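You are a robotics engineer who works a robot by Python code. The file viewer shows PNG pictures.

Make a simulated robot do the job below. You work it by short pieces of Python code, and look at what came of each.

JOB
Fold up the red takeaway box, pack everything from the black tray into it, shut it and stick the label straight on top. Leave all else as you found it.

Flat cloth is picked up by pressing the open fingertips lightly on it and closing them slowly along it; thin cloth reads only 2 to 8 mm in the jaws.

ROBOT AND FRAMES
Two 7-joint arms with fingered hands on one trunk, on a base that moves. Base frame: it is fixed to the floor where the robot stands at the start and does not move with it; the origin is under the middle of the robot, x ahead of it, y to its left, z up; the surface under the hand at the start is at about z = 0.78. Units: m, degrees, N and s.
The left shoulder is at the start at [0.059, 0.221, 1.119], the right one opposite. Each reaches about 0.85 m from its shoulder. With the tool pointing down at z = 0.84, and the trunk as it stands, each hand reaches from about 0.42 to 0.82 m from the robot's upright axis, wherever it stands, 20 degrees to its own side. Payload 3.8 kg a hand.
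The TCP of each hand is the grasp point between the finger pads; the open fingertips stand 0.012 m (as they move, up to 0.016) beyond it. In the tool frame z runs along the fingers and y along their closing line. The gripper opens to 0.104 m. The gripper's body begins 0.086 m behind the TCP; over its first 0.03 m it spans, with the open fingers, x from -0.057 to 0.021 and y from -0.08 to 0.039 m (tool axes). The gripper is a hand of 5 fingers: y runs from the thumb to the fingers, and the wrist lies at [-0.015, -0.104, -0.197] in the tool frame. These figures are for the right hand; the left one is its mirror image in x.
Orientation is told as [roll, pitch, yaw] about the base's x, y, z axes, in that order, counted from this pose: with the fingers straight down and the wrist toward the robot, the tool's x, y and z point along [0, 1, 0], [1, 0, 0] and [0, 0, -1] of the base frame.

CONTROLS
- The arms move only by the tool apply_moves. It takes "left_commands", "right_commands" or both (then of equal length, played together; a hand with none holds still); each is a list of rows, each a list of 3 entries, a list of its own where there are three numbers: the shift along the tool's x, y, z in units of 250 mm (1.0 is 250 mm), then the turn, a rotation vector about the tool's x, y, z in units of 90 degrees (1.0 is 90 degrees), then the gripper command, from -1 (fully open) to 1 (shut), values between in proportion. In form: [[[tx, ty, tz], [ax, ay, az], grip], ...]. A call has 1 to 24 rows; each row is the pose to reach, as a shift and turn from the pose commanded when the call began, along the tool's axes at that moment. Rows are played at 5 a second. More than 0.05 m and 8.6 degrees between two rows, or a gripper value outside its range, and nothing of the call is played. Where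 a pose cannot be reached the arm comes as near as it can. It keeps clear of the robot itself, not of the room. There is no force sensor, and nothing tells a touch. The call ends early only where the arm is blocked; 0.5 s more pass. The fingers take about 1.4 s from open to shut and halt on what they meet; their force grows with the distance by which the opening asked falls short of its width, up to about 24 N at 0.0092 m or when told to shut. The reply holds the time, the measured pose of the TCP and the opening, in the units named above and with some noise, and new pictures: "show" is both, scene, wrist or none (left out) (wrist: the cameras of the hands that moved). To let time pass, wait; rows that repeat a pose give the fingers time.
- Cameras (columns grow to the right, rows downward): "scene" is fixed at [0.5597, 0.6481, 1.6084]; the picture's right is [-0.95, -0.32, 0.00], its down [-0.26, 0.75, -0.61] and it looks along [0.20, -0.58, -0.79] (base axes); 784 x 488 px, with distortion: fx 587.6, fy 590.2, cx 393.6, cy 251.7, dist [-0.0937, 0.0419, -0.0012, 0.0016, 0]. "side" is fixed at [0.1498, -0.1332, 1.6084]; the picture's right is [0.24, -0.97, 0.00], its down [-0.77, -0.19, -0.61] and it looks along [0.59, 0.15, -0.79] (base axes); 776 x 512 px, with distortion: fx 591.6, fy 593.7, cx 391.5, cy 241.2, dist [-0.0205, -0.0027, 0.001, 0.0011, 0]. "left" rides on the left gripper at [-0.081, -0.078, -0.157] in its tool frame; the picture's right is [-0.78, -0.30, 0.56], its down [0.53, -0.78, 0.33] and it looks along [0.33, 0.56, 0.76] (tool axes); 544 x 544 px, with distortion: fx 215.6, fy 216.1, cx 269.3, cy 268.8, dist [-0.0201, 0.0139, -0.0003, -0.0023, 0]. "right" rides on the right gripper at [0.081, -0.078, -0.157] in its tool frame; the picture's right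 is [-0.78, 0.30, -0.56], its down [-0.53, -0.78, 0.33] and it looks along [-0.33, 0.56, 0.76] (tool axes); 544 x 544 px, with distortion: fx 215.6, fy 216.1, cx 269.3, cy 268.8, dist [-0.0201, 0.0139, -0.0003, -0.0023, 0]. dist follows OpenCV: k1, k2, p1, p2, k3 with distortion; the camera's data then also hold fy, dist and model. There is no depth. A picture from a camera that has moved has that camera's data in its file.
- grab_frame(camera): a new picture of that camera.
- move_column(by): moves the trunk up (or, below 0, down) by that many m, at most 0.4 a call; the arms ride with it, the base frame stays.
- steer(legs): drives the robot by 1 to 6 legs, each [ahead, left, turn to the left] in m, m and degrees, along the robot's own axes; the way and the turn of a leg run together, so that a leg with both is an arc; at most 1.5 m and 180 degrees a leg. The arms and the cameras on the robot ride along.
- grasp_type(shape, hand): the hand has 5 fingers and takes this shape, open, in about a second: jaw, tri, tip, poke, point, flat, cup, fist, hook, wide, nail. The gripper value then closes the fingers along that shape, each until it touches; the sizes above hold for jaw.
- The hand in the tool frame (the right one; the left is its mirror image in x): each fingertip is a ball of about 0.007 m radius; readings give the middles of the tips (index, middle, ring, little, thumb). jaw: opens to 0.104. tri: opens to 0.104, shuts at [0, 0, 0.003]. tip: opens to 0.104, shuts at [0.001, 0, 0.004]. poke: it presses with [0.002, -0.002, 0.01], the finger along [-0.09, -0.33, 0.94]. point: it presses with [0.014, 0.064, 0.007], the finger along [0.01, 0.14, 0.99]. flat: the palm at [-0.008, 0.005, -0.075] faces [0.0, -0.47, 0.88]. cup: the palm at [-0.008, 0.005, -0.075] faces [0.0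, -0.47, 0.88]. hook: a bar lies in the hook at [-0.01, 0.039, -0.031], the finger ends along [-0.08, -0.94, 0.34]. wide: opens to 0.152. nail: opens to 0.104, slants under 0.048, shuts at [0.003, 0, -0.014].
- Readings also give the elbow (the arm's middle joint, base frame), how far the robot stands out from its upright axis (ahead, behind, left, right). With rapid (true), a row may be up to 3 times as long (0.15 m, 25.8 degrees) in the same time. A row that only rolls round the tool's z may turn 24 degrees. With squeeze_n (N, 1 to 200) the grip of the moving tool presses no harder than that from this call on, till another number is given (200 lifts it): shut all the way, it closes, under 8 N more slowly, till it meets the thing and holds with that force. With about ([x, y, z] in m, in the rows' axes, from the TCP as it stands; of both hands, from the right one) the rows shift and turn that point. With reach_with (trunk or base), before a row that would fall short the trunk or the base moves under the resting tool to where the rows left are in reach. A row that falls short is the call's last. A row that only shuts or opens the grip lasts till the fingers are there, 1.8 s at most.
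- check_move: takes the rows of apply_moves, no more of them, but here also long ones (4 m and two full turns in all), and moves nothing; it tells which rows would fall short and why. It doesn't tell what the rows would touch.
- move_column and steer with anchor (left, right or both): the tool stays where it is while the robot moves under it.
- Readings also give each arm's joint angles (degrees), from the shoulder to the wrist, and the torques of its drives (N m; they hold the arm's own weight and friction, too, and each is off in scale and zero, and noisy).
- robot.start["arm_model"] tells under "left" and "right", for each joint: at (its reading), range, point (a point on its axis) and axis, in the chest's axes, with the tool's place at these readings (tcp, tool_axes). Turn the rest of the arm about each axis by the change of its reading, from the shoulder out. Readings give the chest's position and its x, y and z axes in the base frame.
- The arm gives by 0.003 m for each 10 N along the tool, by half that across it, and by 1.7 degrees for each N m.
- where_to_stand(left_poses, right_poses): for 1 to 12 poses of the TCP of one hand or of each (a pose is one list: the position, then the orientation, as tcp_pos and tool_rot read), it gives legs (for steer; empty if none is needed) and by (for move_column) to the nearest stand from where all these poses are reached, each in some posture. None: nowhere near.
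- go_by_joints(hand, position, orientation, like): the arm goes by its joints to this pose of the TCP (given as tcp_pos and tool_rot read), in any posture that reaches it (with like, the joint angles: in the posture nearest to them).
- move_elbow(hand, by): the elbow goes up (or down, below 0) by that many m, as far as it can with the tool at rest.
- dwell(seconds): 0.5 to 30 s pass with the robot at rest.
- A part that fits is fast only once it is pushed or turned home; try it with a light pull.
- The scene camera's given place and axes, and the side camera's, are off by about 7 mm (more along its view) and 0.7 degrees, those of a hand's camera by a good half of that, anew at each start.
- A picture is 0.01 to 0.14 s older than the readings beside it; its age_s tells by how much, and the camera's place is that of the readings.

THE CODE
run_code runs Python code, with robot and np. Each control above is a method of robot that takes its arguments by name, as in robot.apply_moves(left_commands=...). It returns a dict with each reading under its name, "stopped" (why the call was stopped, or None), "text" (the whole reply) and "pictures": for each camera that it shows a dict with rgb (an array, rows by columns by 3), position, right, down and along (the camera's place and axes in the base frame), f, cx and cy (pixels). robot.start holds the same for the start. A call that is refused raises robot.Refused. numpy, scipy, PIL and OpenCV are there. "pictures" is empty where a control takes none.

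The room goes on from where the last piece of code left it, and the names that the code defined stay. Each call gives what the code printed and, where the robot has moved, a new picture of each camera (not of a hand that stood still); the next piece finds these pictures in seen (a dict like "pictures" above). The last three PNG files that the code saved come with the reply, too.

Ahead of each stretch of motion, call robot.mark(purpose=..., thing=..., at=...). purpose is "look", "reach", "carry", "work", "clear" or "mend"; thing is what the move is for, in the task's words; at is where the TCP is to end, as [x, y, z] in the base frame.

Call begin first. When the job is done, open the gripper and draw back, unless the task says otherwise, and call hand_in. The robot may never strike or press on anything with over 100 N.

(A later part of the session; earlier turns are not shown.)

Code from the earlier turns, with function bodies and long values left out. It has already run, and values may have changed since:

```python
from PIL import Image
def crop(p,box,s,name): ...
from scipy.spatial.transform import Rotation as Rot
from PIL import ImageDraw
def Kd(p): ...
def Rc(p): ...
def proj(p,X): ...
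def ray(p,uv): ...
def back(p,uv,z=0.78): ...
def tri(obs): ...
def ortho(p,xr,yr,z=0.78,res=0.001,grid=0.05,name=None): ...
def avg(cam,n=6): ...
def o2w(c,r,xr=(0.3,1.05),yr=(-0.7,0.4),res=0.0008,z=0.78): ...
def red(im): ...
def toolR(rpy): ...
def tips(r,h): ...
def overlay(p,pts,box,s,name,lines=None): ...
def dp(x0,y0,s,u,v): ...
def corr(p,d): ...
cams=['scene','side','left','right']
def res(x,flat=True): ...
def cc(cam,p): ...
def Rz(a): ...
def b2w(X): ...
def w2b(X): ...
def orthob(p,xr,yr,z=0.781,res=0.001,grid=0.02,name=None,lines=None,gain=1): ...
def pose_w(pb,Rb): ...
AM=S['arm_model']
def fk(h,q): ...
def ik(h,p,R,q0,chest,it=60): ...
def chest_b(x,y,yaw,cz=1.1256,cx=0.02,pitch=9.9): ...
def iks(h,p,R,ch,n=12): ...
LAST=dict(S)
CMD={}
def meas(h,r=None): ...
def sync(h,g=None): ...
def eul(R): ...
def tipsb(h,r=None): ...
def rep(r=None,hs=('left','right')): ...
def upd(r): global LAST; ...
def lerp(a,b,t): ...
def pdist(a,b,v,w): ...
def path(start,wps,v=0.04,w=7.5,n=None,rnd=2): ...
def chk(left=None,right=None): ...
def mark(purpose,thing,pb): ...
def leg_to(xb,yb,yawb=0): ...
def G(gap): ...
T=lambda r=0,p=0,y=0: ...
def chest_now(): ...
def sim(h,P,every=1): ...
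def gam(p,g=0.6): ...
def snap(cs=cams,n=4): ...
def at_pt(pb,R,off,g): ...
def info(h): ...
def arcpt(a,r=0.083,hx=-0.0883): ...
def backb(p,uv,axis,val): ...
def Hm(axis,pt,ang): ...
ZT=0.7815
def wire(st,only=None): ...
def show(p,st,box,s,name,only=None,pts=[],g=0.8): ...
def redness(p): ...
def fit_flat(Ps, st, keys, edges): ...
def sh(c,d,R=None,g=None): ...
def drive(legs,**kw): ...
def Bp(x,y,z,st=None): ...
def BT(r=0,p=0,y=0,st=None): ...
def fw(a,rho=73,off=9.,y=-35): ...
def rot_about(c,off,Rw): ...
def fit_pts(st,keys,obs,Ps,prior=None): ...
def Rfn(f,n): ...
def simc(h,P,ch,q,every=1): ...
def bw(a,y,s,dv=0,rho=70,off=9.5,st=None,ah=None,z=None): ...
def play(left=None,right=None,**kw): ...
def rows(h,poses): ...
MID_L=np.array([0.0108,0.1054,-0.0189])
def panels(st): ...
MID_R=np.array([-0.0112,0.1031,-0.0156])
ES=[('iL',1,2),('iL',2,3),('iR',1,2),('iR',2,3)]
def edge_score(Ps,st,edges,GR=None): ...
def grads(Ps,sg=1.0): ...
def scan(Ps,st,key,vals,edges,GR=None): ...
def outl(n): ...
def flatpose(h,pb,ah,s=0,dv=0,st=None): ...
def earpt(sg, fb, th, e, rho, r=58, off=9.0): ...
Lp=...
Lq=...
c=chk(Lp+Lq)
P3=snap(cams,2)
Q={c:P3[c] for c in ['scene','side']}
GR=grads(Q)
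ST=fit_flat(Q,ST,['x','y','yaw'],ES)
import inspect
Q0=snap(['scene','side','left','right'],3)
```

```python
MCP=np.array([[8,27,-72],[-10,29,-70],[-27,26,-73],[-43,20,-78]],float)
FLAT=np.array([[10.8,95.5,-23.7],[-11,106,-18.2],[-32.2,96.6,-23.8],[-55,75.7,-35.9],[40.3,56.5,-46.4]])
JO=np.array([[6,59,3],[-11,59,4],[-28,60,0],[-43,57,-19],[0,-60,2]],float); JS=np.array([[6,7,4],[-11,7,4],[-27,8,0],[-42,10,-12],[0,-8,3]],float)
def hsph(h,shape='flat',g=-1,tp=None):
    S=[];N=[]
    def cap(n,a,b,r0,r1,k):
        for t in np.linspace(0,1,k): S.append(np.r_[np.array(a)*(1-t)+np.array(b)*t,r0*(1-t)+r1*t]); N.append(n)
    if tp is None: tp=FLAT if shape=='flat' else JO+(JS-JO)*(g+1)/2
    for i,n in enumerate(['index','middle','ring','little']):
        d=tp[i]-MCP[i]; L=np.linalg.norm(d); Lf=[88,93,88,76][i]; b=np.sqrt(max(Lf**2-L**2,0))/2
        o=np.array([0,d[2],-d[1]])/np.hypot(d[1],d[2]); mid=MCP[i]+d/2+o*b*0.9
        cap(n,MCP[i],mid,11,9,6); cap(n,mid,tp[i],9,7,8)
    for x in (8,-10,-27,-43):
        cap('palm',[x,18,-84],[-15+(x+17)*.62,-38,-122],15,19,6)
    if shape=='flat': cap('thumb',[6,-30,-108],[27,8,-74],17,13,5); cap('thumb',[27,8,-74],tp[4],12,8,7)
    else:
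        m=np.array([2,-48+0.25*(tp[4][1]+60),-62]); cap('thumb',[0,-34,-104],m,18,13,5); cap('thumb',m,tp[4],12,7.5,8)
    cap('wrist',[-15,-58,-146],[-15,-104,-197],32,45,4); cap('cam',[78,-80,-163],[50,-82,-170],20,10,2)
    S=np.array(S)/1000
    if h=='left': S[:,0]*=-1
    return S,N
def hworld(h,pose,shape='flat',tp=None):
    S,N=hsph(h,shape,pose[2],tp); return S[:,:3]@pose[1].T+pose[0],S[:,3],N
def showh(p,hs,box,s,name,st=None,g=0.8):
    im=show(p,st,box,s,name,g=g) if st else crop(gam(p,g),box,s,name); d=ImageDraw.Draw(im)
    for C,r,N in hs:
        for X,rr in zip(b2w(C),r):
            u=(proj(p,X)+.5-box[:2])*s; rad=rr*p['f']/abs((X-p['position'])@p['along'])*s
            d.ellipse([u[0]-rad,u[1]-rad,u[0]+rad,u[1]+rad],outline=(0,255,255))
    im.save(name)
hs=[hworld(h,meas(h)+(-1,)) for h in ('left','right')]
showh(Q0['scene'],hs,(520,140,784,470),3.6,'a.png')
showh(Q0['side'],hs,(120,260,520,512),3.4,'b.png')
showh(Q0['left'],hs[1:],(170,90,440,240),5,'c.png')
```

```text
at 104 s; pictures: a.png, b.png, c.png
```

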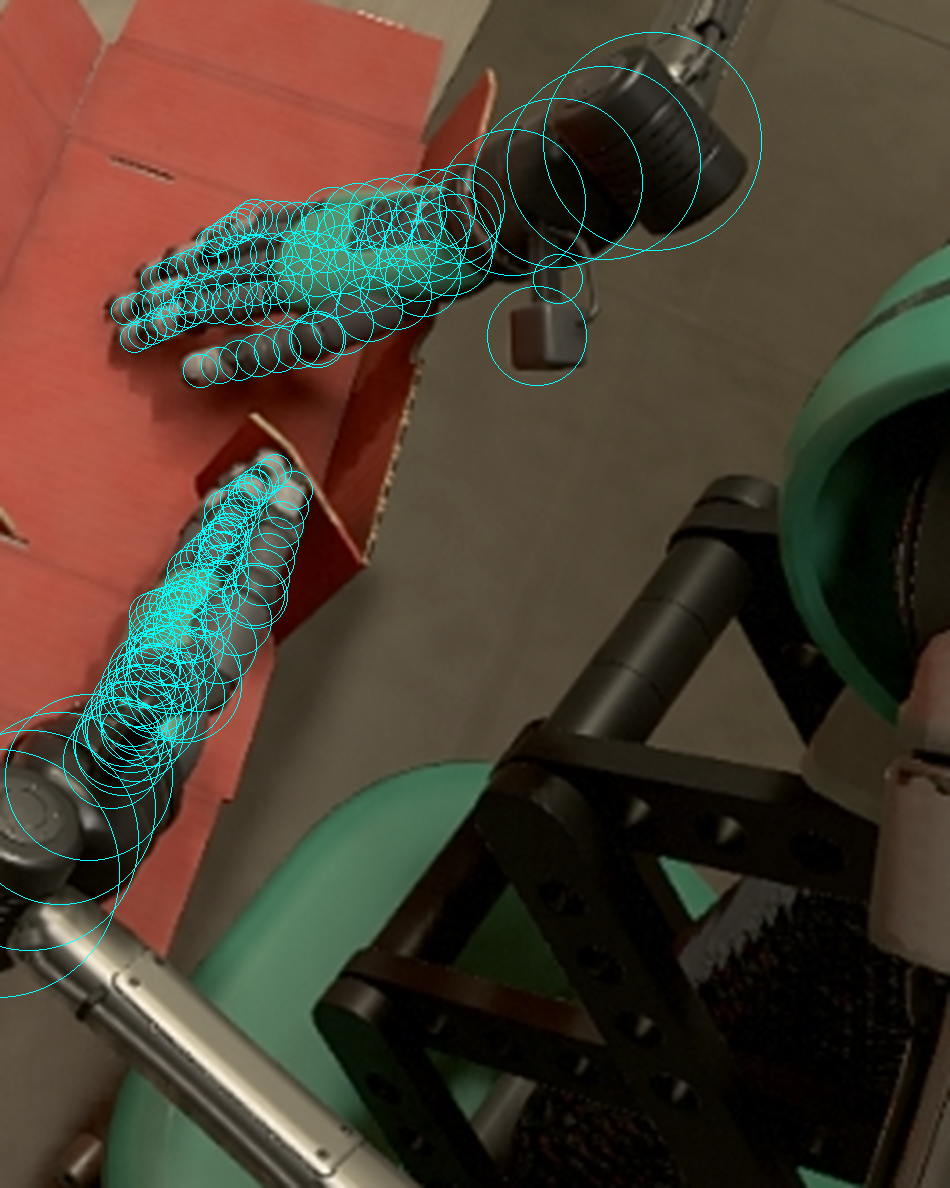

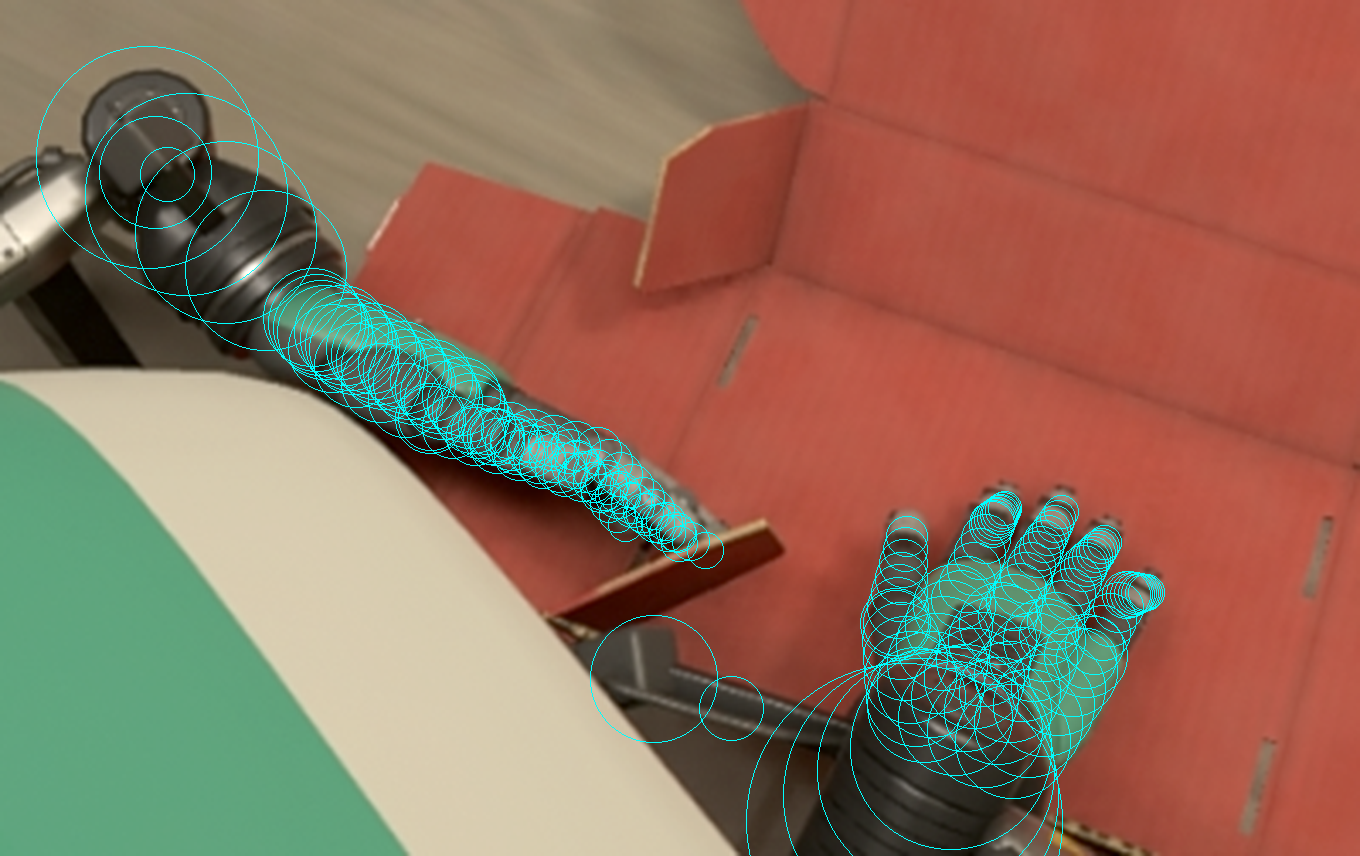

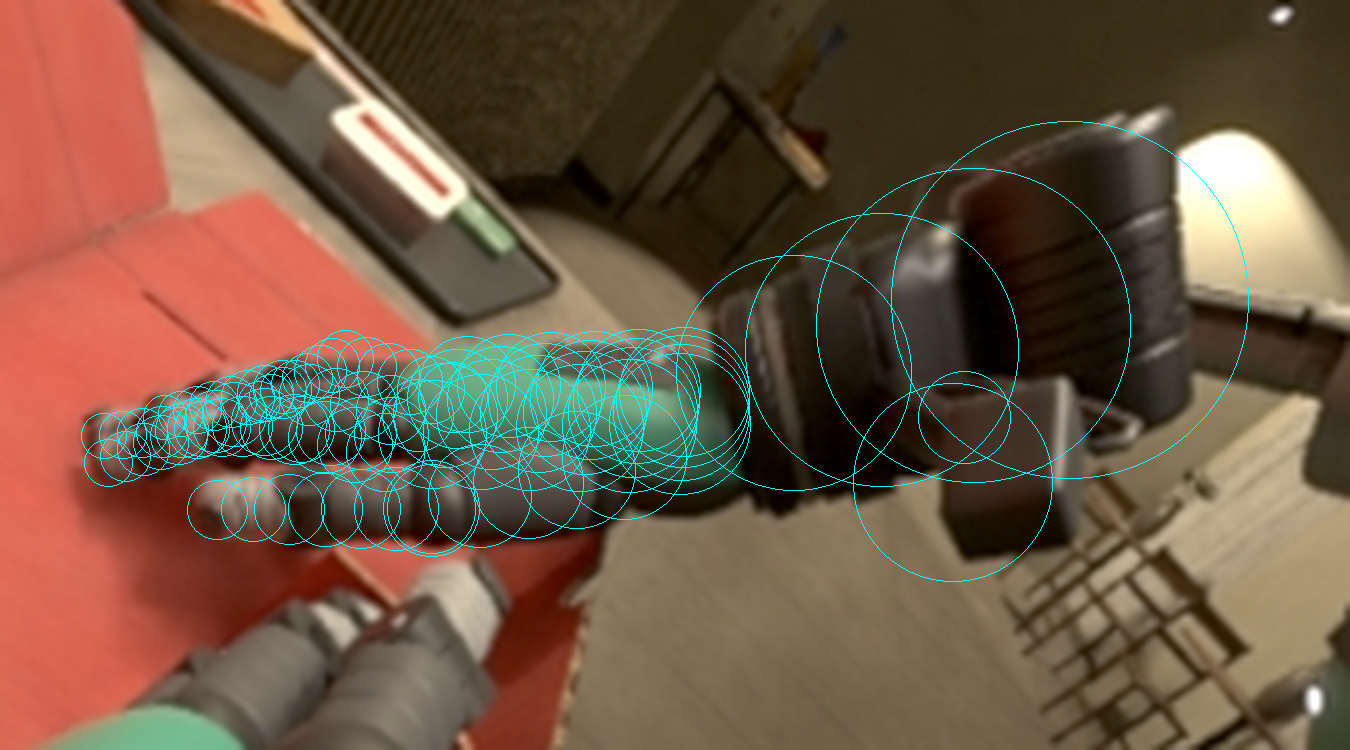

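```python
src=inspect.getsource(hsph).replace('[88,93,88,76]','[88,93,88,71]'); exec(src)
PN=['base','front','back','lid','tuck','eFL','eFR','eBL','eBR','dL','dR','oL','oR','iL','iR']
def dpoly(C,V):
    n=np.cross(V[1]-V[0],V[-1]-V[0]); n/=np.linalg.norm(n); d=(C-V[0])@n; Pp=C-d[:,None]*n
    ins=np.ones(len(C),bool); de=np.full(len(C),9.); cen=V.mean(0)
    for a,b in zip(V,np.roll(V,-1,0)):
        m=np.cross(n,b-a); m*=np.sign(m@(cen-a)); ins&=(Pp-a)@m>=0
        t=np.clip((C-a)@(b-a)/((b-a)@(b-a)),0,1); de=np.minimum(de,np.linalg.norm(C-a-t[:,None]*(b-a),axis=1))
    return np.where(ins,np.abs(d),de)
def dbox(C,lo,hi):
    q=np.maximum(np.array(lo)-C,C-np.array(hi)); return np.linalg.norm(np.maximum(q,0),axis=1)+np.minimum(q.max(1),0)
OBST={'table':([-.202,-.68,.74],[.49,1.,.780]),'tray':([-.13,-.62,.78],[.22,-.355,.795]),'food':([-.085,-.58,.78],[.22,-.38,.835])}
def clear(h,pose,st,shape='flat',thr=12,tp=None,skip=()):
    C,r,N=hworld(h,pose,shape,tp); pn=panels(st); out={}
    for n in PN:
        if n in skip: continue
        d=(dpoly(C,pn[n])-r-.00125)*1000; i=d.argmin()
        if d[i]<thr: out[n]='%s %.0f'%(N[i],d[i])
    for n,(lo,hi) in OBST.items():
        if n in skip: continue
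        d=(dbox(C,lo,hi)-r)*1000; i=d.argmin()
        if d[i]<thr: out[n]='%s %.0f'%(N[i],d[i])
    return out
def loc(p,st=None):
    st=st or ST; return (np.array(p)-np.array([st['x']/1000,st['y']/1000,ZT]))@Rz(st['yaw'])*1000
def rotst(st,piv,d):
    P=Bp(*piv,0,st=st); s=dict(st,yaw=st['yaw']+d); c=P-Rz(s['yaw'])@np.array([piv[0],piv[1],0])/1000; s['x'],s['y']=float(c[0]*1000),float(c[1]*1000); return s
def ptool(pose,off): return pose[0]+pose[1]@np.array(off)
piv=loc(tipsb('right')[1])[:2]; print(piv)
S0=dict(ST,eFL=67,front=76); S1=rotst(S0,piv,-11.4); print(S1)
RING_L=np.array([.0337,.0966,-.0235])
Rp=Rfn([0.1,-0.76,-0.64],[-0.5,0.5,-0.7])
def pushp(st,dx=0,z=-6,y=250): return at_pt(Bp(-88-9+dx,y,z,st=st),Rz(st['yaw']*.5)@Rp,RING_L,-1)
for st in (S0,S1):
    ps=pushp(st); print(np.round(loc(hworld('left',ps)[0][[13,27,41,55]],st)), clear('left',ps,st,thr=25))
```

```text
[ 27.70927117 -24.66206461]
{'yaw': -4.03880755723703, 'x': -140.11662205514588, 'y': 7.096340167127638, 'front': 76, 'back': 47.5, 'lid': 0.5, 'eBL': 66.0, 'eFL': 67}
[[-136.  236.    9.]
 [-117.  234.   -6.]
 [ -98.  249.   -5.]
 [ -79.  275.    3.]] {'oL': 'middle 20', 'iL': 'little -5'}
[[-135.  232.    9.]
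 [-115.  232.   -6.]
 [ -98.  249.   -5.]
 [ -82.  277.    3.]] {'oL': 'middle 18', 'iL': 'little -5', 'table': 'little -2'}
at 104 s; pictures: none, as the robot has not moved
```

```python
Rp=Rfn([0.0,-0.74,-0.67],[-1,0.1,-0.1])
def pushp(st,dx=0,z=-9,y=245): return at_pt(Bp(-88-9.5+dx,y,z,st=st),Rz(st['yaw'])@Rp,RING_L,-1)
for st in (S0,S1):
    ps=pushp(st); print(np.round(loc(hworld('left',ps)[0][[13,27,41,55]],st)), clear('left',ps,st,thr=25))
w1=[flatpose('left',earpt(1,-1,78,110,47),102,0,12),flatpose('left',earpt(1,-1,78,70,49),102,0,14),flatpose('left',(-80,215,50),100,0,22),pushp(S0,-22,z=32),pushp(S0,-16,z=-9)]
PL=path(CMD['left'],w1,v=.04)
PL2=[pushp(rotst(S0,piv,d),dx=dx) for d,dx in [(0,-4),(-2,0),(-5,0),(-8,0),(-10.3,0),(-11.4,0)]]
for p in PL: print(np.round(loc(ptool(p,MID_L))),clear('left',p,S0))
sim('left',PL+PL2,2)
# later stages at several stands
def holdL(st,z=-10,p=1,x=25,y=35,yaw=-90): return at_pt(Bp(x,y,z,st=st),BT(0,p,yaw,st=st),MID_L,-1)
SB=dict(S1,back=88)
EB=[flatpose('right',earpt(-1,1,th,e,55),ah,s,22,st=S1) for th,e,ah,s in [(47,0,70,25),(88,0,95,25),(88,45,95,25),(88,90,95,15),(88,140,95,5)]]
EFp=[flatpose('right',earpt(-1,-1,78,e,47),102,s,22,st=S1) for e,s in [(0,0),(70,0),(140,0)]]
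for stand in [(-.553,.005,-11.3),(-.52,0,0),(-.53,0,8),(-.5,0,5)]:
    print(stand); ch=chest_b(*stand)
    simc('left',[holdL(S1,p=15),holdL(S1)],ch,LAST['left_joint angles'])
    simc('right',EB+EFp,ch,[28,43,-20,100,-100,-87,10])
```

```text
[[-104.  216.   24.]
 [-101.  222.    0.]
 [ -97.  244.   -8.]
 [ -93.  277.   -8.]] {'oL': 'middle 1', 'iL': 'little -4'}
[[-104.  216.   24.]
 [-101.  222.    0.]
 [ -97.  244.   -8.]
 [ -93.  277.   -8.]] {'oL': 'middle 1', 'iL': 'little -4', 'table': 'little 2'}
[-47. 132.  58.] {'eFL': 'middle -8'}
[-55. 168.  57.] {'eFL': 'middle 3'}
[-73. 200.  52.] {}
[-90. 214.  48.] {}
[-104.  218.   45.] {}
[-118.  221.   36.] {}
[-117.  222.    1.] {'iL': 'little 11'}
0 [-288  197  854] [-30  44  26 116 123 -92 -11] e0.0 elb [-0.52  0.44  0.95]
2 [-324  256  860] [-43  42  41 118 122 -99 -11] e0.0 elb [-0.56  0.45  0.98]
4 [-354  263  873] [ -52   41   51  128  116 -100   -2] e0.0 elb [-0.58  0.45  1.01]
6 [-363  259  840] [-54  43  47 130 108 -96   1] e0.0 elb [-0.58  0.45  1.02]
8 [-338  269  840] [-50  49  45 125 110 -97   1] e0.0 elb [-0.55  0.47  1.01]
10 [-306  291  840] [-45  58  40 116 112 -99  -4] e0.0 elb [-0.5   0.48  1.02]
12 [-287  302  840] [-41  64  37 111 114 -99  -7] e0.0 elb [-0.47  0.49  1.03]
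(-0.553, 0.005, -11.3)
0 [-116  147  781] [ 25  54 -24 117  72 -86 -45] e0.0 elb [-0.33  0.42  0.95] wr [-0.1  0.2  1. ]
1 [-116  146  754] [ 14  55 -16 112  84 -74 -59] e0.0 elb [-0.37  0.43  0.95] wr [-0.09  0.25  0.95]
0 [ -98 -231  874] [ 104   33 -144   59 -161  -81  -18] e7.3 elb [-0.32 -0.42  1.11] wr [-0.05 -0.45  0.92]
1 [-149 -227  857] [ 109   47 -144   81 -161  -65  -48] e21.0 elb [-0.37 -0.46  1.13] wr [-0.13 -0.44  0.9 ]
2 [-191 -214  859] [ 109   53 -144   91 -161  -61  -52] e35.6 elb [-0.39 -0.48  1.13] wr [-0.17 -0.43  0.89]
3 [-204 -188  866] [ 108   45 -144   88 -161  -67  -49] e44.8 elb [-0.36 -0.46  1.13] wr [-0.14 -0.39  0.89]
4 [-175 -155  871] [ 108   32 -144   78 -161  -74  -42] e33.1 elb [-0.31 -0.41  1.13] wr [-0.08 -0.35  0.91]
5 [-337 -246  854] [  93   51 -144   83 -161  -86  -64] e130.5 elb [-0.39 -0.47  1.07] wr [-0.22 -0.44  0.79]
6 [-276 -220  866] [ 101   44 -144   82 -161  -82  -57] e101.1 elb [-0.36 -0.45  1.1 ] wr [-0.16 -0.41  0.84]
7 [-279 -153  865] [ 106   41 -144   96 -161  -66  -56] e80.6 elb [-0.34 -0.44  1.12] wr [-0.17 -0.33  0.87]
(-0.52, 0, 0)
0 [-116  147  781] [ 36  43 -36 115  68 -91 -47] e0.0 elb [-0.34  0.41  0.93] wr [-0.1  0.2  1. ]
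1 [-116  146  754] [ 27  45 -30 110  79 -80 -59] e0.0 elb [-0.37  0.42  0.92] wr [-0.09  0.25  0.95]
0 [ -98 -231  874] [ 104   55 -144   73 -161  -79  -25] e42.3 elb [-0.28 -0.45  1.11] wr [-0.04 -0.45  0.88]
1 [-149 -227  857] [ 105   69 -144   90 -161  -65  -56] e56.3 elb [-0.34 -0.49  1.11] wr [-0.12 -0.44  0.86]
2 [-191 -214  859] [ 102   74 -144   99 -161  -62  -62] e69.4 elb [-0.36 -0.5   1.1 ] wr [-0.17 -0.42  0.84]
3 [-204 -188  866] [ 102   65 -144   97 -161  -66  -58] e79.7 elb [-0.32 -0.48  1.1 ] wr [-0.14 -0.39  0.84]
4 [-175 -155  871] [ 105   52 -144   90 -161  -71  -49] e69.0 elb [-0.27 -0.44  1.11] wr [-0.07 -0.34  0.86]
5 [-337 -246  854] [  82   70 -144   92 -161  -83  -77] e151.2 elb [-0.36 -0.49  1.06] wr [-0.26 -0.44  0.75]
6 [-276 -220  866] [  93   63 -144   91 -161  -81  -67] e131.9 elb [-0.32 -0.47  1.08] wr [-0.17 -0.41  0.79]
7 [-279 -153  865] [  97   60 -144  105 -161  -62  -67] e112.5 elb [-0.3  -0.47  1.09] wr [-0.17 -0.32  0.82]
(-0.53, 0, 8)
0 [-116  147  781] [ 46  32 -45 105  66 -93 -50] e0.0 elb [-0.35  0.39  0.92] wr [-0.1  0.2  1. ]
1 [-116  146  754] [ 38  34 -39 101  76 -84 -62] e0.0 elb [-0.38  0.39  0.91] wr [-0.09  0.25  0.95]
0 [ -98 -231  874] [ 102   65 -144   73 -161  -82  -27] e52.4 elb [-0.27 -0.45  1.1 ] wr [-0.04 -0.45  0.86]
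1 [-149 -227  857] [ 102   79 -144   90 -161  -69  -59] e66.2 elb [-0.33 -0.48  1.1 ] wr [-0.12 -0.44  0.84]
2 [-191 -214  859] [  99   84 -144   99 -161  -65  -64] e77.6 elb [-0.35 -0.49  1.09] wr [-0.18 -0.43  0.83]
3 [-204 -188  866] [  99   76 -144   97 -161  -68  -61] e88.8 elb [-0.31 -0.47  1.09] wr [-0.15 -0.39  0.82]
4 [-175 -155  871] [ 102   62 -144   90 -161  -73  -52] e81.1 elb [-0.25 -0.44  1.1 ] wr [-0.07 -0.35  0.84]
5 [-337 -246  854] [  76   80 -144   94 -161  -83  -83] e147.1 elb [-0.35 -0.49  1.07] wr [-0.29 -0.45  0.75]
6 [-276 -220  866] [  88   73 -144   92 -161  -82  -71] e135.7 elb [-0.31 -0.47  1.07] wr [-0.18 -0.41  0.77]
7 [-279 -153  865] [  93   71 -144  106 -161  -64  -71] e119.5 elb [-0.3  -0.46  1.08] wr [-0.19 -0.33  0.8 ]
(-0.5, 0, 5)
0 [-116  147  781] [ 39  39 -41 115  66 -92 -47] e0.0 elb [-0.34  0.4   0.92] wr [-0.1  0.2  1. ]
1 [-116  146  754] [ 30  41 -34 111  77 -82 -59] e0.0 elb [-0.37  0.41  0.91] wr [-0.09  0.25  0.95]
0 [ -98 -231  874] [ 102   65 -144   78 -161  -80  -29] e59.1 elb [-0.26 -0.46  1.1 ] wr [-0.04 -0.45  0.85]
1 [-149 -227  857] [ 101   78 -144   94 -161  -67  -61] e71.3 elb [-0.32 -0.49  1.1 ] wr [-0.13 -0.44  0.83]
2 [-191 -214  859] [  98   84 -144  102 -161  -63  -67] e82.1 elb [-0.35 -0.5   1.09] wr [-0.18 -0.42  0.82]
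3 [-204 -188  866] [  97   75 -144  101 -161  -66  -64] e93.8 elb [-0.31 -0.48  1.09] wr [-0.15 -0.39  0.82]
4 [-175 -155  871] [ 102   61 -144   95 -161  -70  -54] e86.0 elb [-0.24 -0.45  1.1 ] wr [-0.07 -0.34  0.84]
5 [-337 -246  854] [  74   80 -144   96 -161  -81  -86] e154.1 elb [-0.35 -0.49  1.07] wr [-0.3  -0.45  0.74]
6 [-276 -220  866] [  86   72 -144   95 -161  -80  -74] e142.7 elb [-0.3  -0.48  1.07] wr [-0.19 -0.41  0.77]
7 [-279 -153  865] [  91   70 -144  110 -161  -60  -74] e124.2 elb [-0.29 -0.47  1.08] wr [-0.19 -0.32  0.8 ]
at 104 s; pictures: none, as the robot has not moved
```

```python
for h in AM: print(h,np.round(AM[h]['axis'],2).tolist(),AM[h]['range'],AM[h]['at'])
def simp(h,start,wps,ch,q,lab=None):
    q=np.array(q,float); cur=start
    for k,w in enumerate(wps):
        em=0
        for p,R,g in path(cur,[w],v=.02,w=5): q,e,pts=ik(h,np.array(p),R,q,ch); em=max(em,e)
        cur=w; print(' ',h[0],k,np.round(w[0]*1000).astype(int),np.round(q).astype(int),'e%.1f/%.1f'%(e*1000,em*1000),'elb',np.round(pts[3],2),'wr',np.round(pts[5],2))
    return q
for stand in [(-.553,.005,-11.3),(-.52,0,0),(-.53,0,8)]:
    print(stand); ch=chest_b(*stand)
    simp('right',CMD['right'],[sh(CMD['right'],[0,-.1,.1])]+EB+EFp,ch,LAST['right_joint angles'])
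```

```text
left [[0.0, -1.0, 0.0], [0.37, 0.0, 0.93], [-0.85, -0.41, 0.33], [0.02, -0.66, -0.76], [-0.13, 0.75, -0.65], [-0.54, -0.6, -0.58], [-0.73, 0.0, 0.68]] [[-66.0, 170.0], [-23.0, 147.0], [-147.0, 147.0], [2.0, 144.0], [-164.0, 164.0], [-115.0, 115.0], [-172.0, 172.0]] [68.51, 23.99, -44.17, 114.21, 34.28, -110.43, 52.89]
right [[0.0, -1.0, 0.0], [-0.88, 0.0, -0.48], [-0.22, -0.89, 0.4], [-0.09, 0.43, 0.9], [0.85, 0.5, -0.16], [0.5, -0.68, 0.54], [0.73, -0.0, -0.68]] [[-66.0, 170.0], [-23.0, 147.0], [-147.0, 147.0], [2.0, 144.0], [-164.0, 164.0], [-115.0, 115.0], [-172.0, 172.0]] [28.46, 117.26, -20.61, 134.12, 81.56, -43.28, 47.22]
(-0.553, 0.005, -11.3)
  r 0 [-223 -121  873] [ 78  48 -78 141  52 -90  70] e0.9/0.9 elb [-0.38 -0.46  1.04] wr [-0.29 -0.14  1.09]
  r 1 [ -98 -231  874] [ 63  42 -60  61 134 -88  13] e0.0/0.0 elb [-0.38 -0.43  0.99] wr [-0.06 -0.44  0.93]
  r 2 [-149 -227  857] [ 50  56 -53  86 135 -71  -7] e0.0/0.0 elb [-0.46 -0.47  0.99] wr [-0.13 -0.44  0.93]
  r 3 [-191 -214  859] [ 44  64 -52  97 137 -65  -8] e0.0/0.0 elb [-0.49 -0.49  1.  ] wr [-0.18 -0.42  0.93]
  r 4 [-204 -188  866] [ 49  58 -55  96 133 -73  -3] e0.0/0.0 elb [-0.46 -0.48  0.99] wr [-0.15 -0.39  0.94]
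  r 5 [-175 -155  871] [ 58  44 -59  84 130 -83   1] e0.0/0.0 elb [-0.4  -0.44  0.98] wr [-0.09 -0.35  0.94]
  r 6 [-337 -246  854] [ 40  78 -56 109 137 -80 -19] e0.0/0.0 elb [-0.54 -0.51  1.05] wr [-0.24 -0.43  0.93]
  r 7 [-276 -220  866] [ 47  65 -55 102 133 -84 -10] e0.0/0.0 elb [-0.49 -0.49  1.01] wr [-0.18 -0.4   0.95]
  r 8 [-279 -153  865] [ 47  60 -57 108 129 -76  -3] e0.0/0.0 elb [-0.47 -0.48  1.  ] wr [-0.18 -0.34  0.94]
(-0.52, 0, 0)
  r 0 [-223 -121  873] [ 141   40 -134  141   80  -60   89] e51.0/51.0 elb [-0.27 -0.39  1.26] wr [-0.22 -0.11  1.09]
  r 1 [ -98 -231  874] [ 79  71 -96  84 161 -72  -1] e0.1/45.3 elb [-0.35 -0.49  1.07] wr [-0.06 -0.44  0.93]
  r 2 [-149 -227  857] [ 69  85 -89 102 161 -57 -26] e0.1/0.1 elb [-0.41 -0.51  1.09] wr [-0.13 -0.44  0.93]
  r 3 [-191 -214  859] [  77   91 -101  112  161  -53  -28] e0.2/0.2 elb [-0.44 -0.51  1.11] wr [-0.18 -0.42  0.93]
  r 4 [-204 -188  866] [  79   86 -100  112  155  -59  -21] e0.0/0.0 elb [-0.41 -0.51  1.1 ] wr [-0.15 -0.39  0.94]
  r 5 [-175 -155  871] [ 82  72 -98 103 153 -65 -14] e0.0/0.0 elb [-0.35 -0.49  1.08] wr [-0.09 -0.35  0.94]
  r 6 [-337 -246  854] [  76  102 -104  121  145  -72  -32] e0.0/0.0 elb [-0.49 -0.51  1.13] wr [-0.24 -0.43  0.93]
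  r 7 [-276 -220  866] [  79   92 -100  116  147  -70  -25] e0.0/0.0 elb [-0.44 -0.51  1.11] wr [-0.18 -0.4   0.95]
  r 8 [-279 -153  865] [  79   86 -101  123  145  -59  -18] e0.0/0.0 elb [-0.42 -0.51  1.1 ] wr [-0.18 -0.34  0.94]
(-0.53, 0, 8)
  r 0 [-223 -121  873] [ 149   43 -144  141   85  -58   87] e66.2/66.2 elb [-0.25 -0.37  1.27] wr [-0.2  -0.1   1.09]
  r 1 [ -98 -231  874] [ 59  82 -77  88 161 -72  -2] e0.1/60.2 elb [-0.35 -0.49  1.08] wr [-0.06 -0.44  0.93]
  r 2 [-149 -227  857] [-37  73  24 105 147 -63 -18] e0.1/0.2 elb [-0.44 -0.5   1.05] wr [-0.13 -0.44  0.93]
  r 3 [-191 -214  859] [-47  64  33 114 140 -63 -14] e0.0/0.0 elb [-0.48 -0.49  1.04] wr [-0.18 -0.42  0.93]
  r 4 [-204 -188  866] [-43  74  27 114 143 -65 -13] e0.0/0.0 elb [-0.44 -0.5   1.06] wr [-0.15 -0.39  0.94]
  r 5 [-175 -155  871] [-63  99  41 107 161 -62 -21] e3.4/3.4 elb [-0.33 -0.48  1.12] wr [-0.09 -0.35  0.94]
  r 6 [-337 -246  854] [-63  55  45 123 129 -85 -21] e0.0/0.2 elb [-0.54 -0.48  1.05] wr [-0.24 -0.43  0.93]
  r 7 [-276 -220  866] [-55  68  39 119 136 -79 -17] e0.0/0.0 elb [-0.47 -0.5   1.06] wr [-0.18 -0.4   0.95]
  r 8 [-279 -153  865] [-52  76  32 126 137 -65 -14] e0.0/0.0 elb [-0.44 -0.5   1.07] wr [-0.18 -0.34  0.94]
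at 104 s; pictures: none, as the robot has not moved
```

```python
def tiptool(h,g,i=1):
    t=(JO+(JS-JO)*(g+1)/2)[i]/1000; return t*np.array([-1 if h=='left' else 1,1,1])
def Rzx(z,x):
    z=np.array(z,float); z/=np.linalg.norm(z); x=np.array(x,float); x-=z*(z@x); x/=np.linalg.norm(x); return np.c_[x,np.cross(z,x),z]
def sidepose(h,st,al,ph,rho,x,R,g,pen=0.):
    # middle fingertip at x, rho along the inner wall; nearest finger touching its outer face
    n='L' if h=='left' else 'R'; sg=1 if h=='left' else -1
    s=dict(st,**{'o'+n:al,'i'+n:ph}); pn=panels(s); M=pn['Mi'+n]; nz=M[:3,2]
    P=(M@np.array([x,sg*(227.5+rho),-9,1]))[:3]/1000; R=Rz(st['yaw'])@R
    pose=at_pt(P,R,tiptool(h,g),g); C,r,N=hworld(h,pose,'jaw')
    L=(C*1000-M[:3,3])@M[:3,:3]; ok=(np.abs(L[:,0])<90)&(sg*L[:,1]>225)&(sg*L[:,1]<311)&np.isin(N,['index','middle','ring','little'])
    d=(L[ok,2]+r[ok]*1000+1.25).max()-pen
    return sh(pose,-nz*d/1000),s
def RS(h,tilt,yaw=90): return T(0,tilt,yaw if h=='right' else -yaw)
def Rmix(a,b,t): return Rot.from_rotvec(Rot.from_matrix(b@a.T).as_rotvec()*t).as_matrix()@a
SR=dict(S1,back=86,front=78,eFR=66,eBR=66,eFL=66,eBL=60)
Rh=Rzx([0.85,0.5,0.0],[0,0,1]); Re=RS('right',-50)
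KEY=[(0,0,45,-72,Rh,1),(12,0,48,-66,Rmix(Rh,Re,.08),1),(30,0,50,-45,Rmix(Rh,Re,.3),1),(60,0,52,-15,Rmix(Rh,Re,.7),.8),(90,0,52,5,Re,.5),(92,45,52,5,RS('right',-40),.0),(92,90,50,5,RS('right',-25),-.1)]
W=[]
for al,ph,rho,x,R,g in KEY:
    p,s=sidepose('right',SR,al,ph,rho,x,R,g); W.append(p)
    if al>45: s.update(eFR=90,eBR=90)
    print(al,ph,'tip',np.round(loc(ptool(p,tiptool('right',g)),SR)),'th',np.round(loc(ptool(p,tiptool('right',g,4)),SR)),clear('right',p,s,'jaw',thr=20))
Wf=at_pt(Bp(5,-126,16,st=SR),Rz(SR['yaw'])@RS('right',-8),tiptool('right',.9),.9)
for stand in [(-.553,.005,-11.3),(-.58,0.04,-11.3)]:
    print(stand); ch=chest_b(*stand)
    simp('right',EFp[-1],[EFp[0]]+W+[Wf],ch,[47,60,-57,108,129,-76,-3])
```

```text
0 0 tip [ -72. -272.  -28.] th [ -80. -260.  -17.] {'iR': 'index 0'}
12 0 tip [ -66. -278.    4.] th [ -77. -265.   13.] {'iR': 'index -0', 'table': 'middle 17'}
30 0 tip [ -45. -271.   49.] th [ -60. -260.   51.] {'iR': 'index 0', 'table': 'little 19'}
60 0 tip [ -15. -223.  115.] th [ -36. -226.   97.] {'iR': 'index 0'}
90 0 tip [   5. -146.  142.] th [  -6. -174.  111.] {'iR': 'middle -0'}
92 45 tip [   5. -100.  130.] th [  -6. -152.   88.] {'eFR': 'thumb 15', 'oR': 'thumb 9', 'iR': 'middle 0'}
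92 90 tip [  5. -80.  94.] th [  -6. -147.   65.] {'eFR': 'thumb 7', 'eBR': 'thumb 10', 'oR': 'thumb 2', 'iR': 'middle -0'}
(-0.553, 0.005, -11.3)
  r 0 [-337 -246  854] [ 39  77 -55 109 137 -80 -19] e0.0/0.0 elb [-0.54 -0.51  1.05] wr [-0.24 -0.43  0.93]
  r 1 [-238 -255  765] [-40  -6   5 116 159 -25 -71] e0.0/0.2 elb [-0.73 -0.15  0.91] wr [-0.46 -0.25  0.75]
  r 2 [-234 -260  795] [-39   1   7 118 158 -29 -70] e0.0/0.0 elb [-0.74 -0.19  0.91] wr [-0.45 -0.28  0.76]
  r 3 [-215 -255  837] [-30  16   9 114 154 -43 -70] e0.0/0.0 elb [-0.71 -0.27  0.88] wr [-0.41 -0.35  0.78]
  r 4 [-187 -216  891] [ -4  36   1 106 142 -64 -74] e0.0/0.0 elb [-0.6  -0.39  0.88] wr [-0.27 -0.42  0.86]
  r 5 [-158 -154  910] [ 27  39 -19 101 126 -76 -76] e0.0/0.0 elb [-0.48 -0.41  0.9 ] wr [-0.16 -0.37  0.96]
  r 6 [-155 -120  894] [ 31  39 -26 106 116 -71 -69] e0.0/0.0 elb [-0.46 -0.42  0.91] wr [-0.15 -0.33  0.98]
  r 7 [-154 -107  864] [ 39  40 -35 109 102 -70 -58] e0.0/0.0 elb [-0.44 -0.42  0.93] wr [-0.15 -0.29  1.  ]
  r 8 [-156 -128  800] [ 43  41 -44 108  87 -73 -53] e0.0/0.0 elb [-0.43 -0.42  0.93] wr [-0.15 -0.26  0.98]
(-0.58, 0.04, -11.3)
  r 0 [-337 -246  854] [ 42  74 -54 100 137 -88 -20] e0.0/0.0 elb [-0.55 -0.47  1.04] wr [-0.24 -0.43  0.93]
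  r 1 [-238 -255  765] [-34  -2   8 114 160 -22 -67] e0.0/0.2 elb [-0.74 -0.15  0.89] wr [-0.46 -0.25  0.75]
  r 2 [-234 -260  795] [-33   5   9 115 159 -26 -66] e0.0/0.0 elb [-0.74 -0.18  0.89] wr [-0.45 -0.28  0.76]
  r 3 [-215 -255  837] [-23  19  10 108 155 -42 -67] e0.0/0.0 elb [-0.71 -0.26  0.87] wr [-0.41 -0.35  0.78]
  r 4 [-187 -216  891] [  4  37   0  97 144 -68 -73] e0.0/0.0 elb [-0.6  -0.36  0.89] wr [-0.27 -0.42  0.86]
  r 5 [-158 -154  910] [ 33  38 -19  91 128 -82 -78] e0.0/0.0 elb [-0.48 -0.38  0.91] wr [-0.16 -0.37  0.96]
  r 6 [-155 -120  894] [ 36  38 -25  97 118 -77 -72] e0.0/0.0 elb [-0.47 -0.38  0.92] wr [-0.15 -0.33  0.98]
  r 7 [-154 -107  864] [ 42  40 -33 101 105 -75 -63] e0.0/0.0 elb [-0.46 -0.39  0.93] wr [-0.15 -0.29  1.  ]
  r 8 [-156 -128  800] [ 45  41 -42 100  91 -76 -60] e0.0/0.0 elb [-0.45 -0.39  0.94] wr [-0.15 -0.26  0.98]
at 104 s; pictures: none, as the robot has not moved
```

```python
ch=chest_now()
def Rbeak(h,a,d,ro):
    sg=1 if h=='right' else -1; a,d,ro=np.radians([a,d,ro]); z=np.array([np.cos(a)*np.cos(d),sg*np.sin(a)*np.cos(d),-np.sin(d)])
    R=Rzx(z,[0,0,sg]); return Rot.from_rotvec(-z*ro*sg).as_matrix()@R
import io,contextlib
for a,d,ro in [(30,0,0),(45,10,0),(45,10,20),(55,10,20),(55,15,10),(60,15,25),(65,10,30),(45,20,20)]:
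    R=Rbeak('right',a,d,ro); p,s=sidepose('right',SR,0,0,45,-72,R,1)
    print(a,d,ro,'xaxis',np.round(R[:,0],2),'tip',np.round(loc(ptool(p,tiptool('right',1)),SR)),'idx',np.round(loc(ptool(p,tiptool('right',1,0)),SR)),'th',np.round(loc(ptool(p,tiptool('right',1,4)),SR)),clear('right',p,s,'jaw',thr=20),'rot to Re',round(np.degrees(Rot.from_matrix(Re@R.T).magnitude())))
    simp('right',EFp[0],[p],ch,[40,78,-56,109,137,-80,-19])
```

```text
30 0 0 xaxis [0. 0. 1.] tip [ -72. -272.  -28.] idx [ -72. -272.  -11.] th [ -80. -260.  -17.] {'iR': 'index 0'} rot to Re 126
  r 0 [-238 -255  765] [-40  -6   5 116 160 -25 -73] e0.0/0.2 elb [-0.73 -0.15  0.91] wr [-0.46 -0.25  0.75]
45 10 0 xaxis [0.12 0.12 0.98] tip [ -72. -272.  -33.] idx [ -70. -270.  -16.] th [ -82. -261.  -22.] {'iR': 'index -0', 'table': 'index 20'} rot to Re 118
  r 0 [-237 -256  760] [-41  16   4 121 154 -16 -58] e0.0/0.4 elb [-0.75 -0.26  0.92] wr [-0.45 -0.31  0.78]
45 10 20 xaxis [-0.13  0.36  0.93] tip [ -72. -272.  -42.] idx [ -74. -266.  -26.] th [ -85. -260.  -37.] {'iR': 'index -1'} rot to Re 101
  r 0 [-240 -254  748] [-36  12   5 110 159 -34 -81] e0.0/0.8 elb [-0.73 -0.25  0.9 ] wr [-0.45 -0.32  0.73]
55 10 20 xaxis [-0.19  0.33  0.93] tip [ -72. -272.  -42.] idx [ -75. -267.  -26.] th [ -87. -262.  -37.] {'iR': 'index -0', 'table': 'middle 13'} rot to Re 94
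  r 0 [-241 -255  748] [-33  24   3 106 161 -38 -76] e0.0/0.2 elb [-0.72 -0.31  0.9 ] wr [-0.44 -0.35  0.73]
55 15 10 xaxis [0.   0.31 0.95] tip [ -72. -272.  -41.] idx [ -72. -267.  -24.] th [ -85. -262.  -32.] {'iR': 'index -1', 'table': 'middle 12'} rot to Re 103
  r 0 [-239 -255  751] [-38  28   4 115 158 -23 -66] e0.0/0.1 elb [-0.73 -0.32  0.92] wr [-0.44 -0.35  0.77]
60 15 25 xaxis [-0.25  0.41  0.88] tip [ -72. -272.  -48.] idx [ -76. -265.  -33.] th [ -88. -263.  -44.] {'iR': 'index 0', 'table': 'middle 10'} rot to Re 86
  r 0 [-241 -255  741] [-31  31   1 104 161 -40 -79] e0.0/0.1 elb [-0.71 -0.34  0.91] wr [-0.43 -0.38  0.74]
65 10 30 xaxis [-0.39  0.35  0.85] tip [ -72. -272.  -45.] idx [ -79. -267.  -30.] th [ -89. -265.  -43.] {'iR': 'index -1', 'table': 'ring 7'} rot to Re 79
  r 0 [-243 -257  743] [-25  31   0  96 161 -52 -79] e0.0/0.1 elb [-0.68 -0.35  0.9 ] wr [-0.41 -0.4   0.71]
45 20 20 xaxis [-0.01  0.47  0.88] tip [ -72. -272.  -49.] idx [ -72. -265.  -34.] th [ -84. -259.  -44.] {'iR': 'index -2', 'table': 'middle 18'} rot to Re 101
  r 0 [-239 -253  741] [  70   66 -140  116  101   78   23] e0.0/82.5 elb [-0.49 -0.5   1.03] wr [-0.45 -0.31  0.76]
at 104 s; pictures: none, as the robot has not moved
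```

```python
def pushp(st,dx=0,z=-9,y=235): return at_pt(Bp(-88-13.5+dx,y,z,st=st),Rz(st['yaw'])@Rp,RING_L,-1)
w1=[flatpose('left',earpt(1,-1,78,110,47),102,0,12),flatpose('left',earpt(1,-1,78,70,49),102,0,14),flatpose('left',(-80,212,50),100,0,22),pushp(S0,-18,z=30),pushp(S0,-12,z=-9)]
PL=path(CMD['left'],w1,v=.04)
PL2=[pushp(rotst(S0,piv,d),dx=dx) for d,dx in [(0,-2),(-2.2,0),(-5,0),(-7.8,0),(-10,0),(-11.2,0)]]
print(clear('left',PL2[-1],rotst(S0,piv,-11.2)))
mark('clear','left front ear',PL[-1][0]); play(left=PL)
mark('work','box blank (square it to the table edge)',PL2[-1][0]); play(left=PL2)
Q=snap(['scene','side'],3)
ST=fit_flat(Q,rotst(S0,piv,-11.2),['x','y','yaw'],ES)
show(Q['scene'],ST,(250,60,784,488),2.4,'a.png'); show(Q['side'],ST,(100,100,776,512),2,'b.png')
```

```text
{'oL': 'middle 5', 'iL': 'little -0', 'table': 'little 7'}
left p [-361.8  248.7  839.6] rpy [-61.3  33.  -48.8] err [ 0.3 -0.8 -0.6] [-0.1  0.2  0.4] gap 0.0001 flat q [-52, 42, 45, 130, 106, -96, 3]
right p [-222.1  -21.4  781. ] rpy [-0.2  7.8  6.8] err [ 0.7 -0.5  8. ] [ 0.1 -2.2 -0.1] gap 0.0959 flat q [70, 27, -92, 128, 30, -90, 81]
left p [-290.1  291.   838.4] rpy [-61.3  33.3 -60.2] err [ 3.  -0.7 -1.8] [0.2 0.4 0.2] gap 0.0001 flat q [-40, 63, 35, 113, 114, -99, -5]
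right p [-222.1  -21.6  781. ] rpy [-0.2  7.8  6.8] err [ 0.7 -0.7  8. ] [ 0.1 -2.2 -0.1] gap 0.0959 flat q [70, 27, -92, 128, 30, -90, 81]
43 rms 0.36 {'x': -137.82, 'y': 8.39, 'yaw': -4.67}
at 108 s; pictures: scene, left, side, a.png, b.png
```

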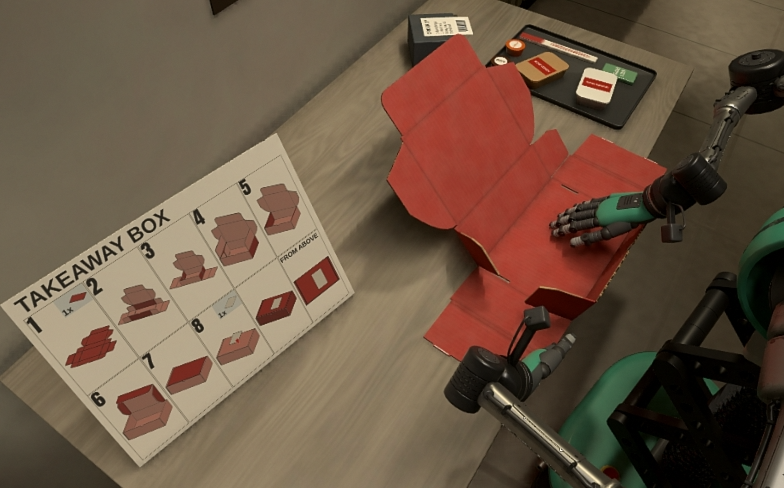

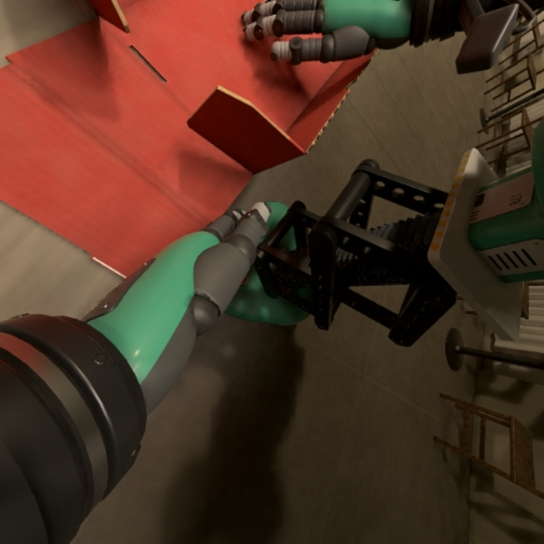

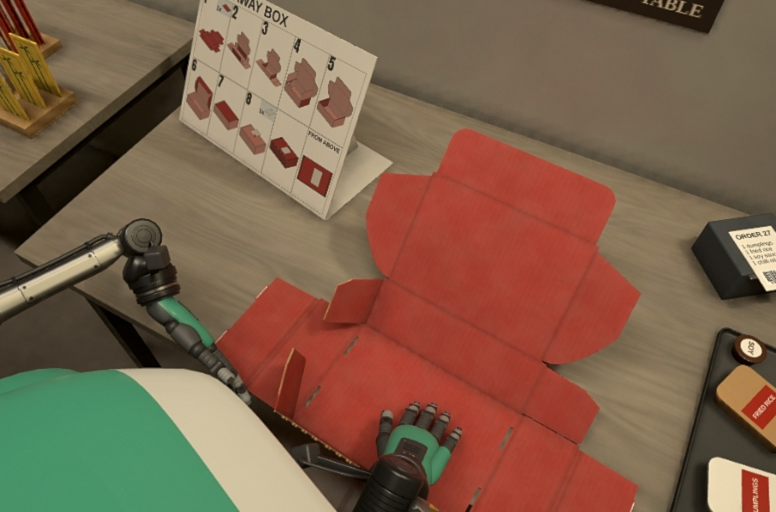

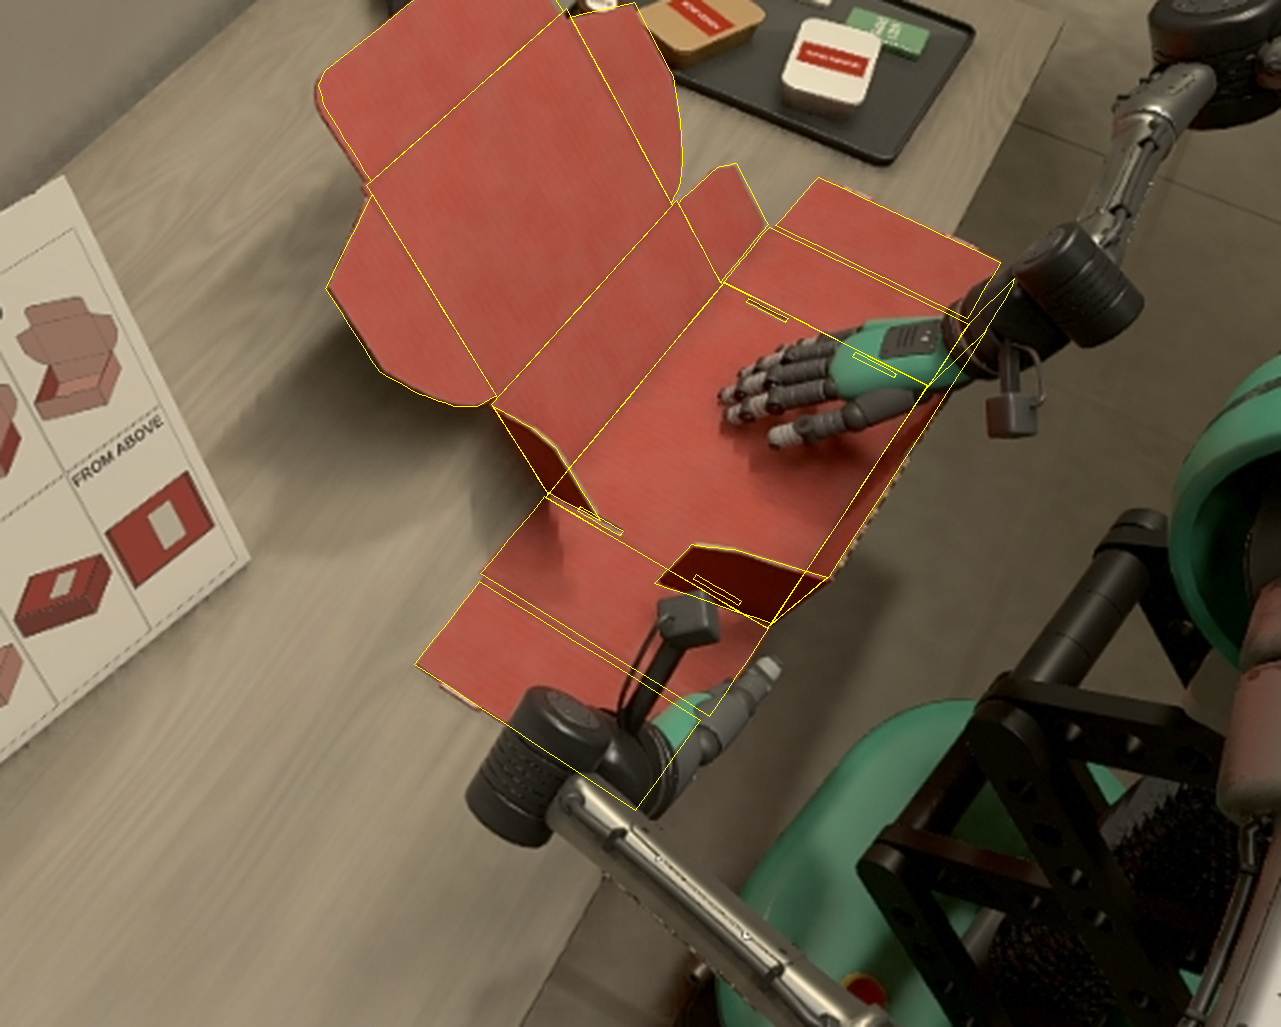

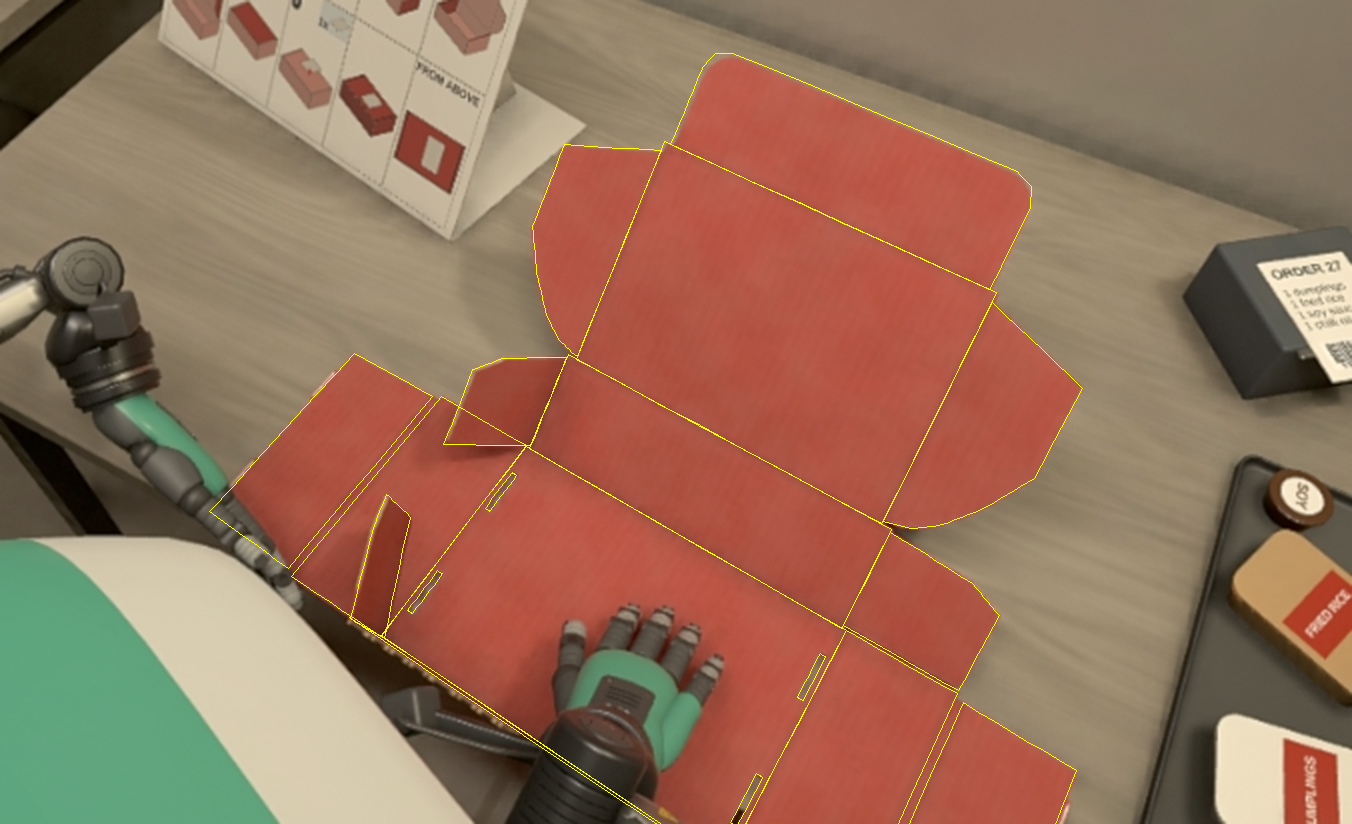

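```python
print({k:round(v,1) for k,v in ST.items()})
for p in (8,4,2,0,-2,-4):
    print(p,[ (b,clear('left',holdL(ST,z=4,p=p-2.2),dict(ST,back=b,eBL=62),thr=12,skip=('base','table'))) for b in (80,88)])
RING_R=np.array([-.0322,.0966,-.0238])
def earR(fb,th,e,ah,s,rho=55,r=60,dv=22,off=9): return flatpose('right',earpt(-1,fb,th,e,rho,r,off),ah,s,dv)
for th,e,ah,s,rho,r in [(47,0,75,18,58,68),(70,0,85,18,58,68),(90,0,95,18,58,68),(88,45,95,22,52,62),(88,90,95,15,50,58),(88,120,95,8,50,58),(88,145,95,0,50,58)]:
    p=earR(1,th,e,ah,s,rho,r); print(th,e,np.round(loc(ptool(p,MID_R))),clear('right',p,dict(ST,back=th,eBR=e),thr=15))
```

```text
{'yaw': -4.7, 'x': -137.8, 'y': 8.4, 'front': 76, 'back': 47.5, 'lid': 0.5, 'eBL': 66.0, 'eFL': 67}
8 [(80, {'eBL': 'palm 6'}), (88, {'eBL': 'palm 6'})]
4 [(80, {'eBL': 'palm -4'}), (88, {'eBL': 'palm -2'})]
2 [(80, {'eBL': 'palm -9'}), (88, {'eBL': 'palm -7'})]
0 [(80, {'eFL': 'thumb 11', 'eBL': 'palm -14'}), (88, {'eFL': 'thumb 11', 'eBL': 'palm -10'})]
-2 [(80, {'eFL': 'thumb 9', 'eBL': 'palm -17'}), (88, {'eFL': 'thumb 9', 'eBL': 'palm -13'})]
-4 [(80, {'eFL': 'thumb 7', 'eBL': 'palm -17'}), (88, {'eFL': 'thumb 7', 'eBL': 'palm -18'})]
47 0 [ 137. -202.   36.] {'eBR': 'middle -3', 'table': 'little 5'}
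70 0 [ 119. -202.   51.] {'eBR': 'middle -1'}
90 0 [ 100. -202.   58.] {'eBR': 'middle 0'}
88 45 [  55. -185.   53.] {'eBR': 'index -0'}
88 90 [  35. -144.   52.] {'eBR': 'middle 0'}
88 120 [  38. -113.   52.] {'eBR': 'middle -2'}
88 145 [ 52. -92.  51.] {'lid': 'index 15', 'eBR': 'middle -3', 'dR': 'palm 14'}
at 108 s; pictures: none, as the robot has not moved
```

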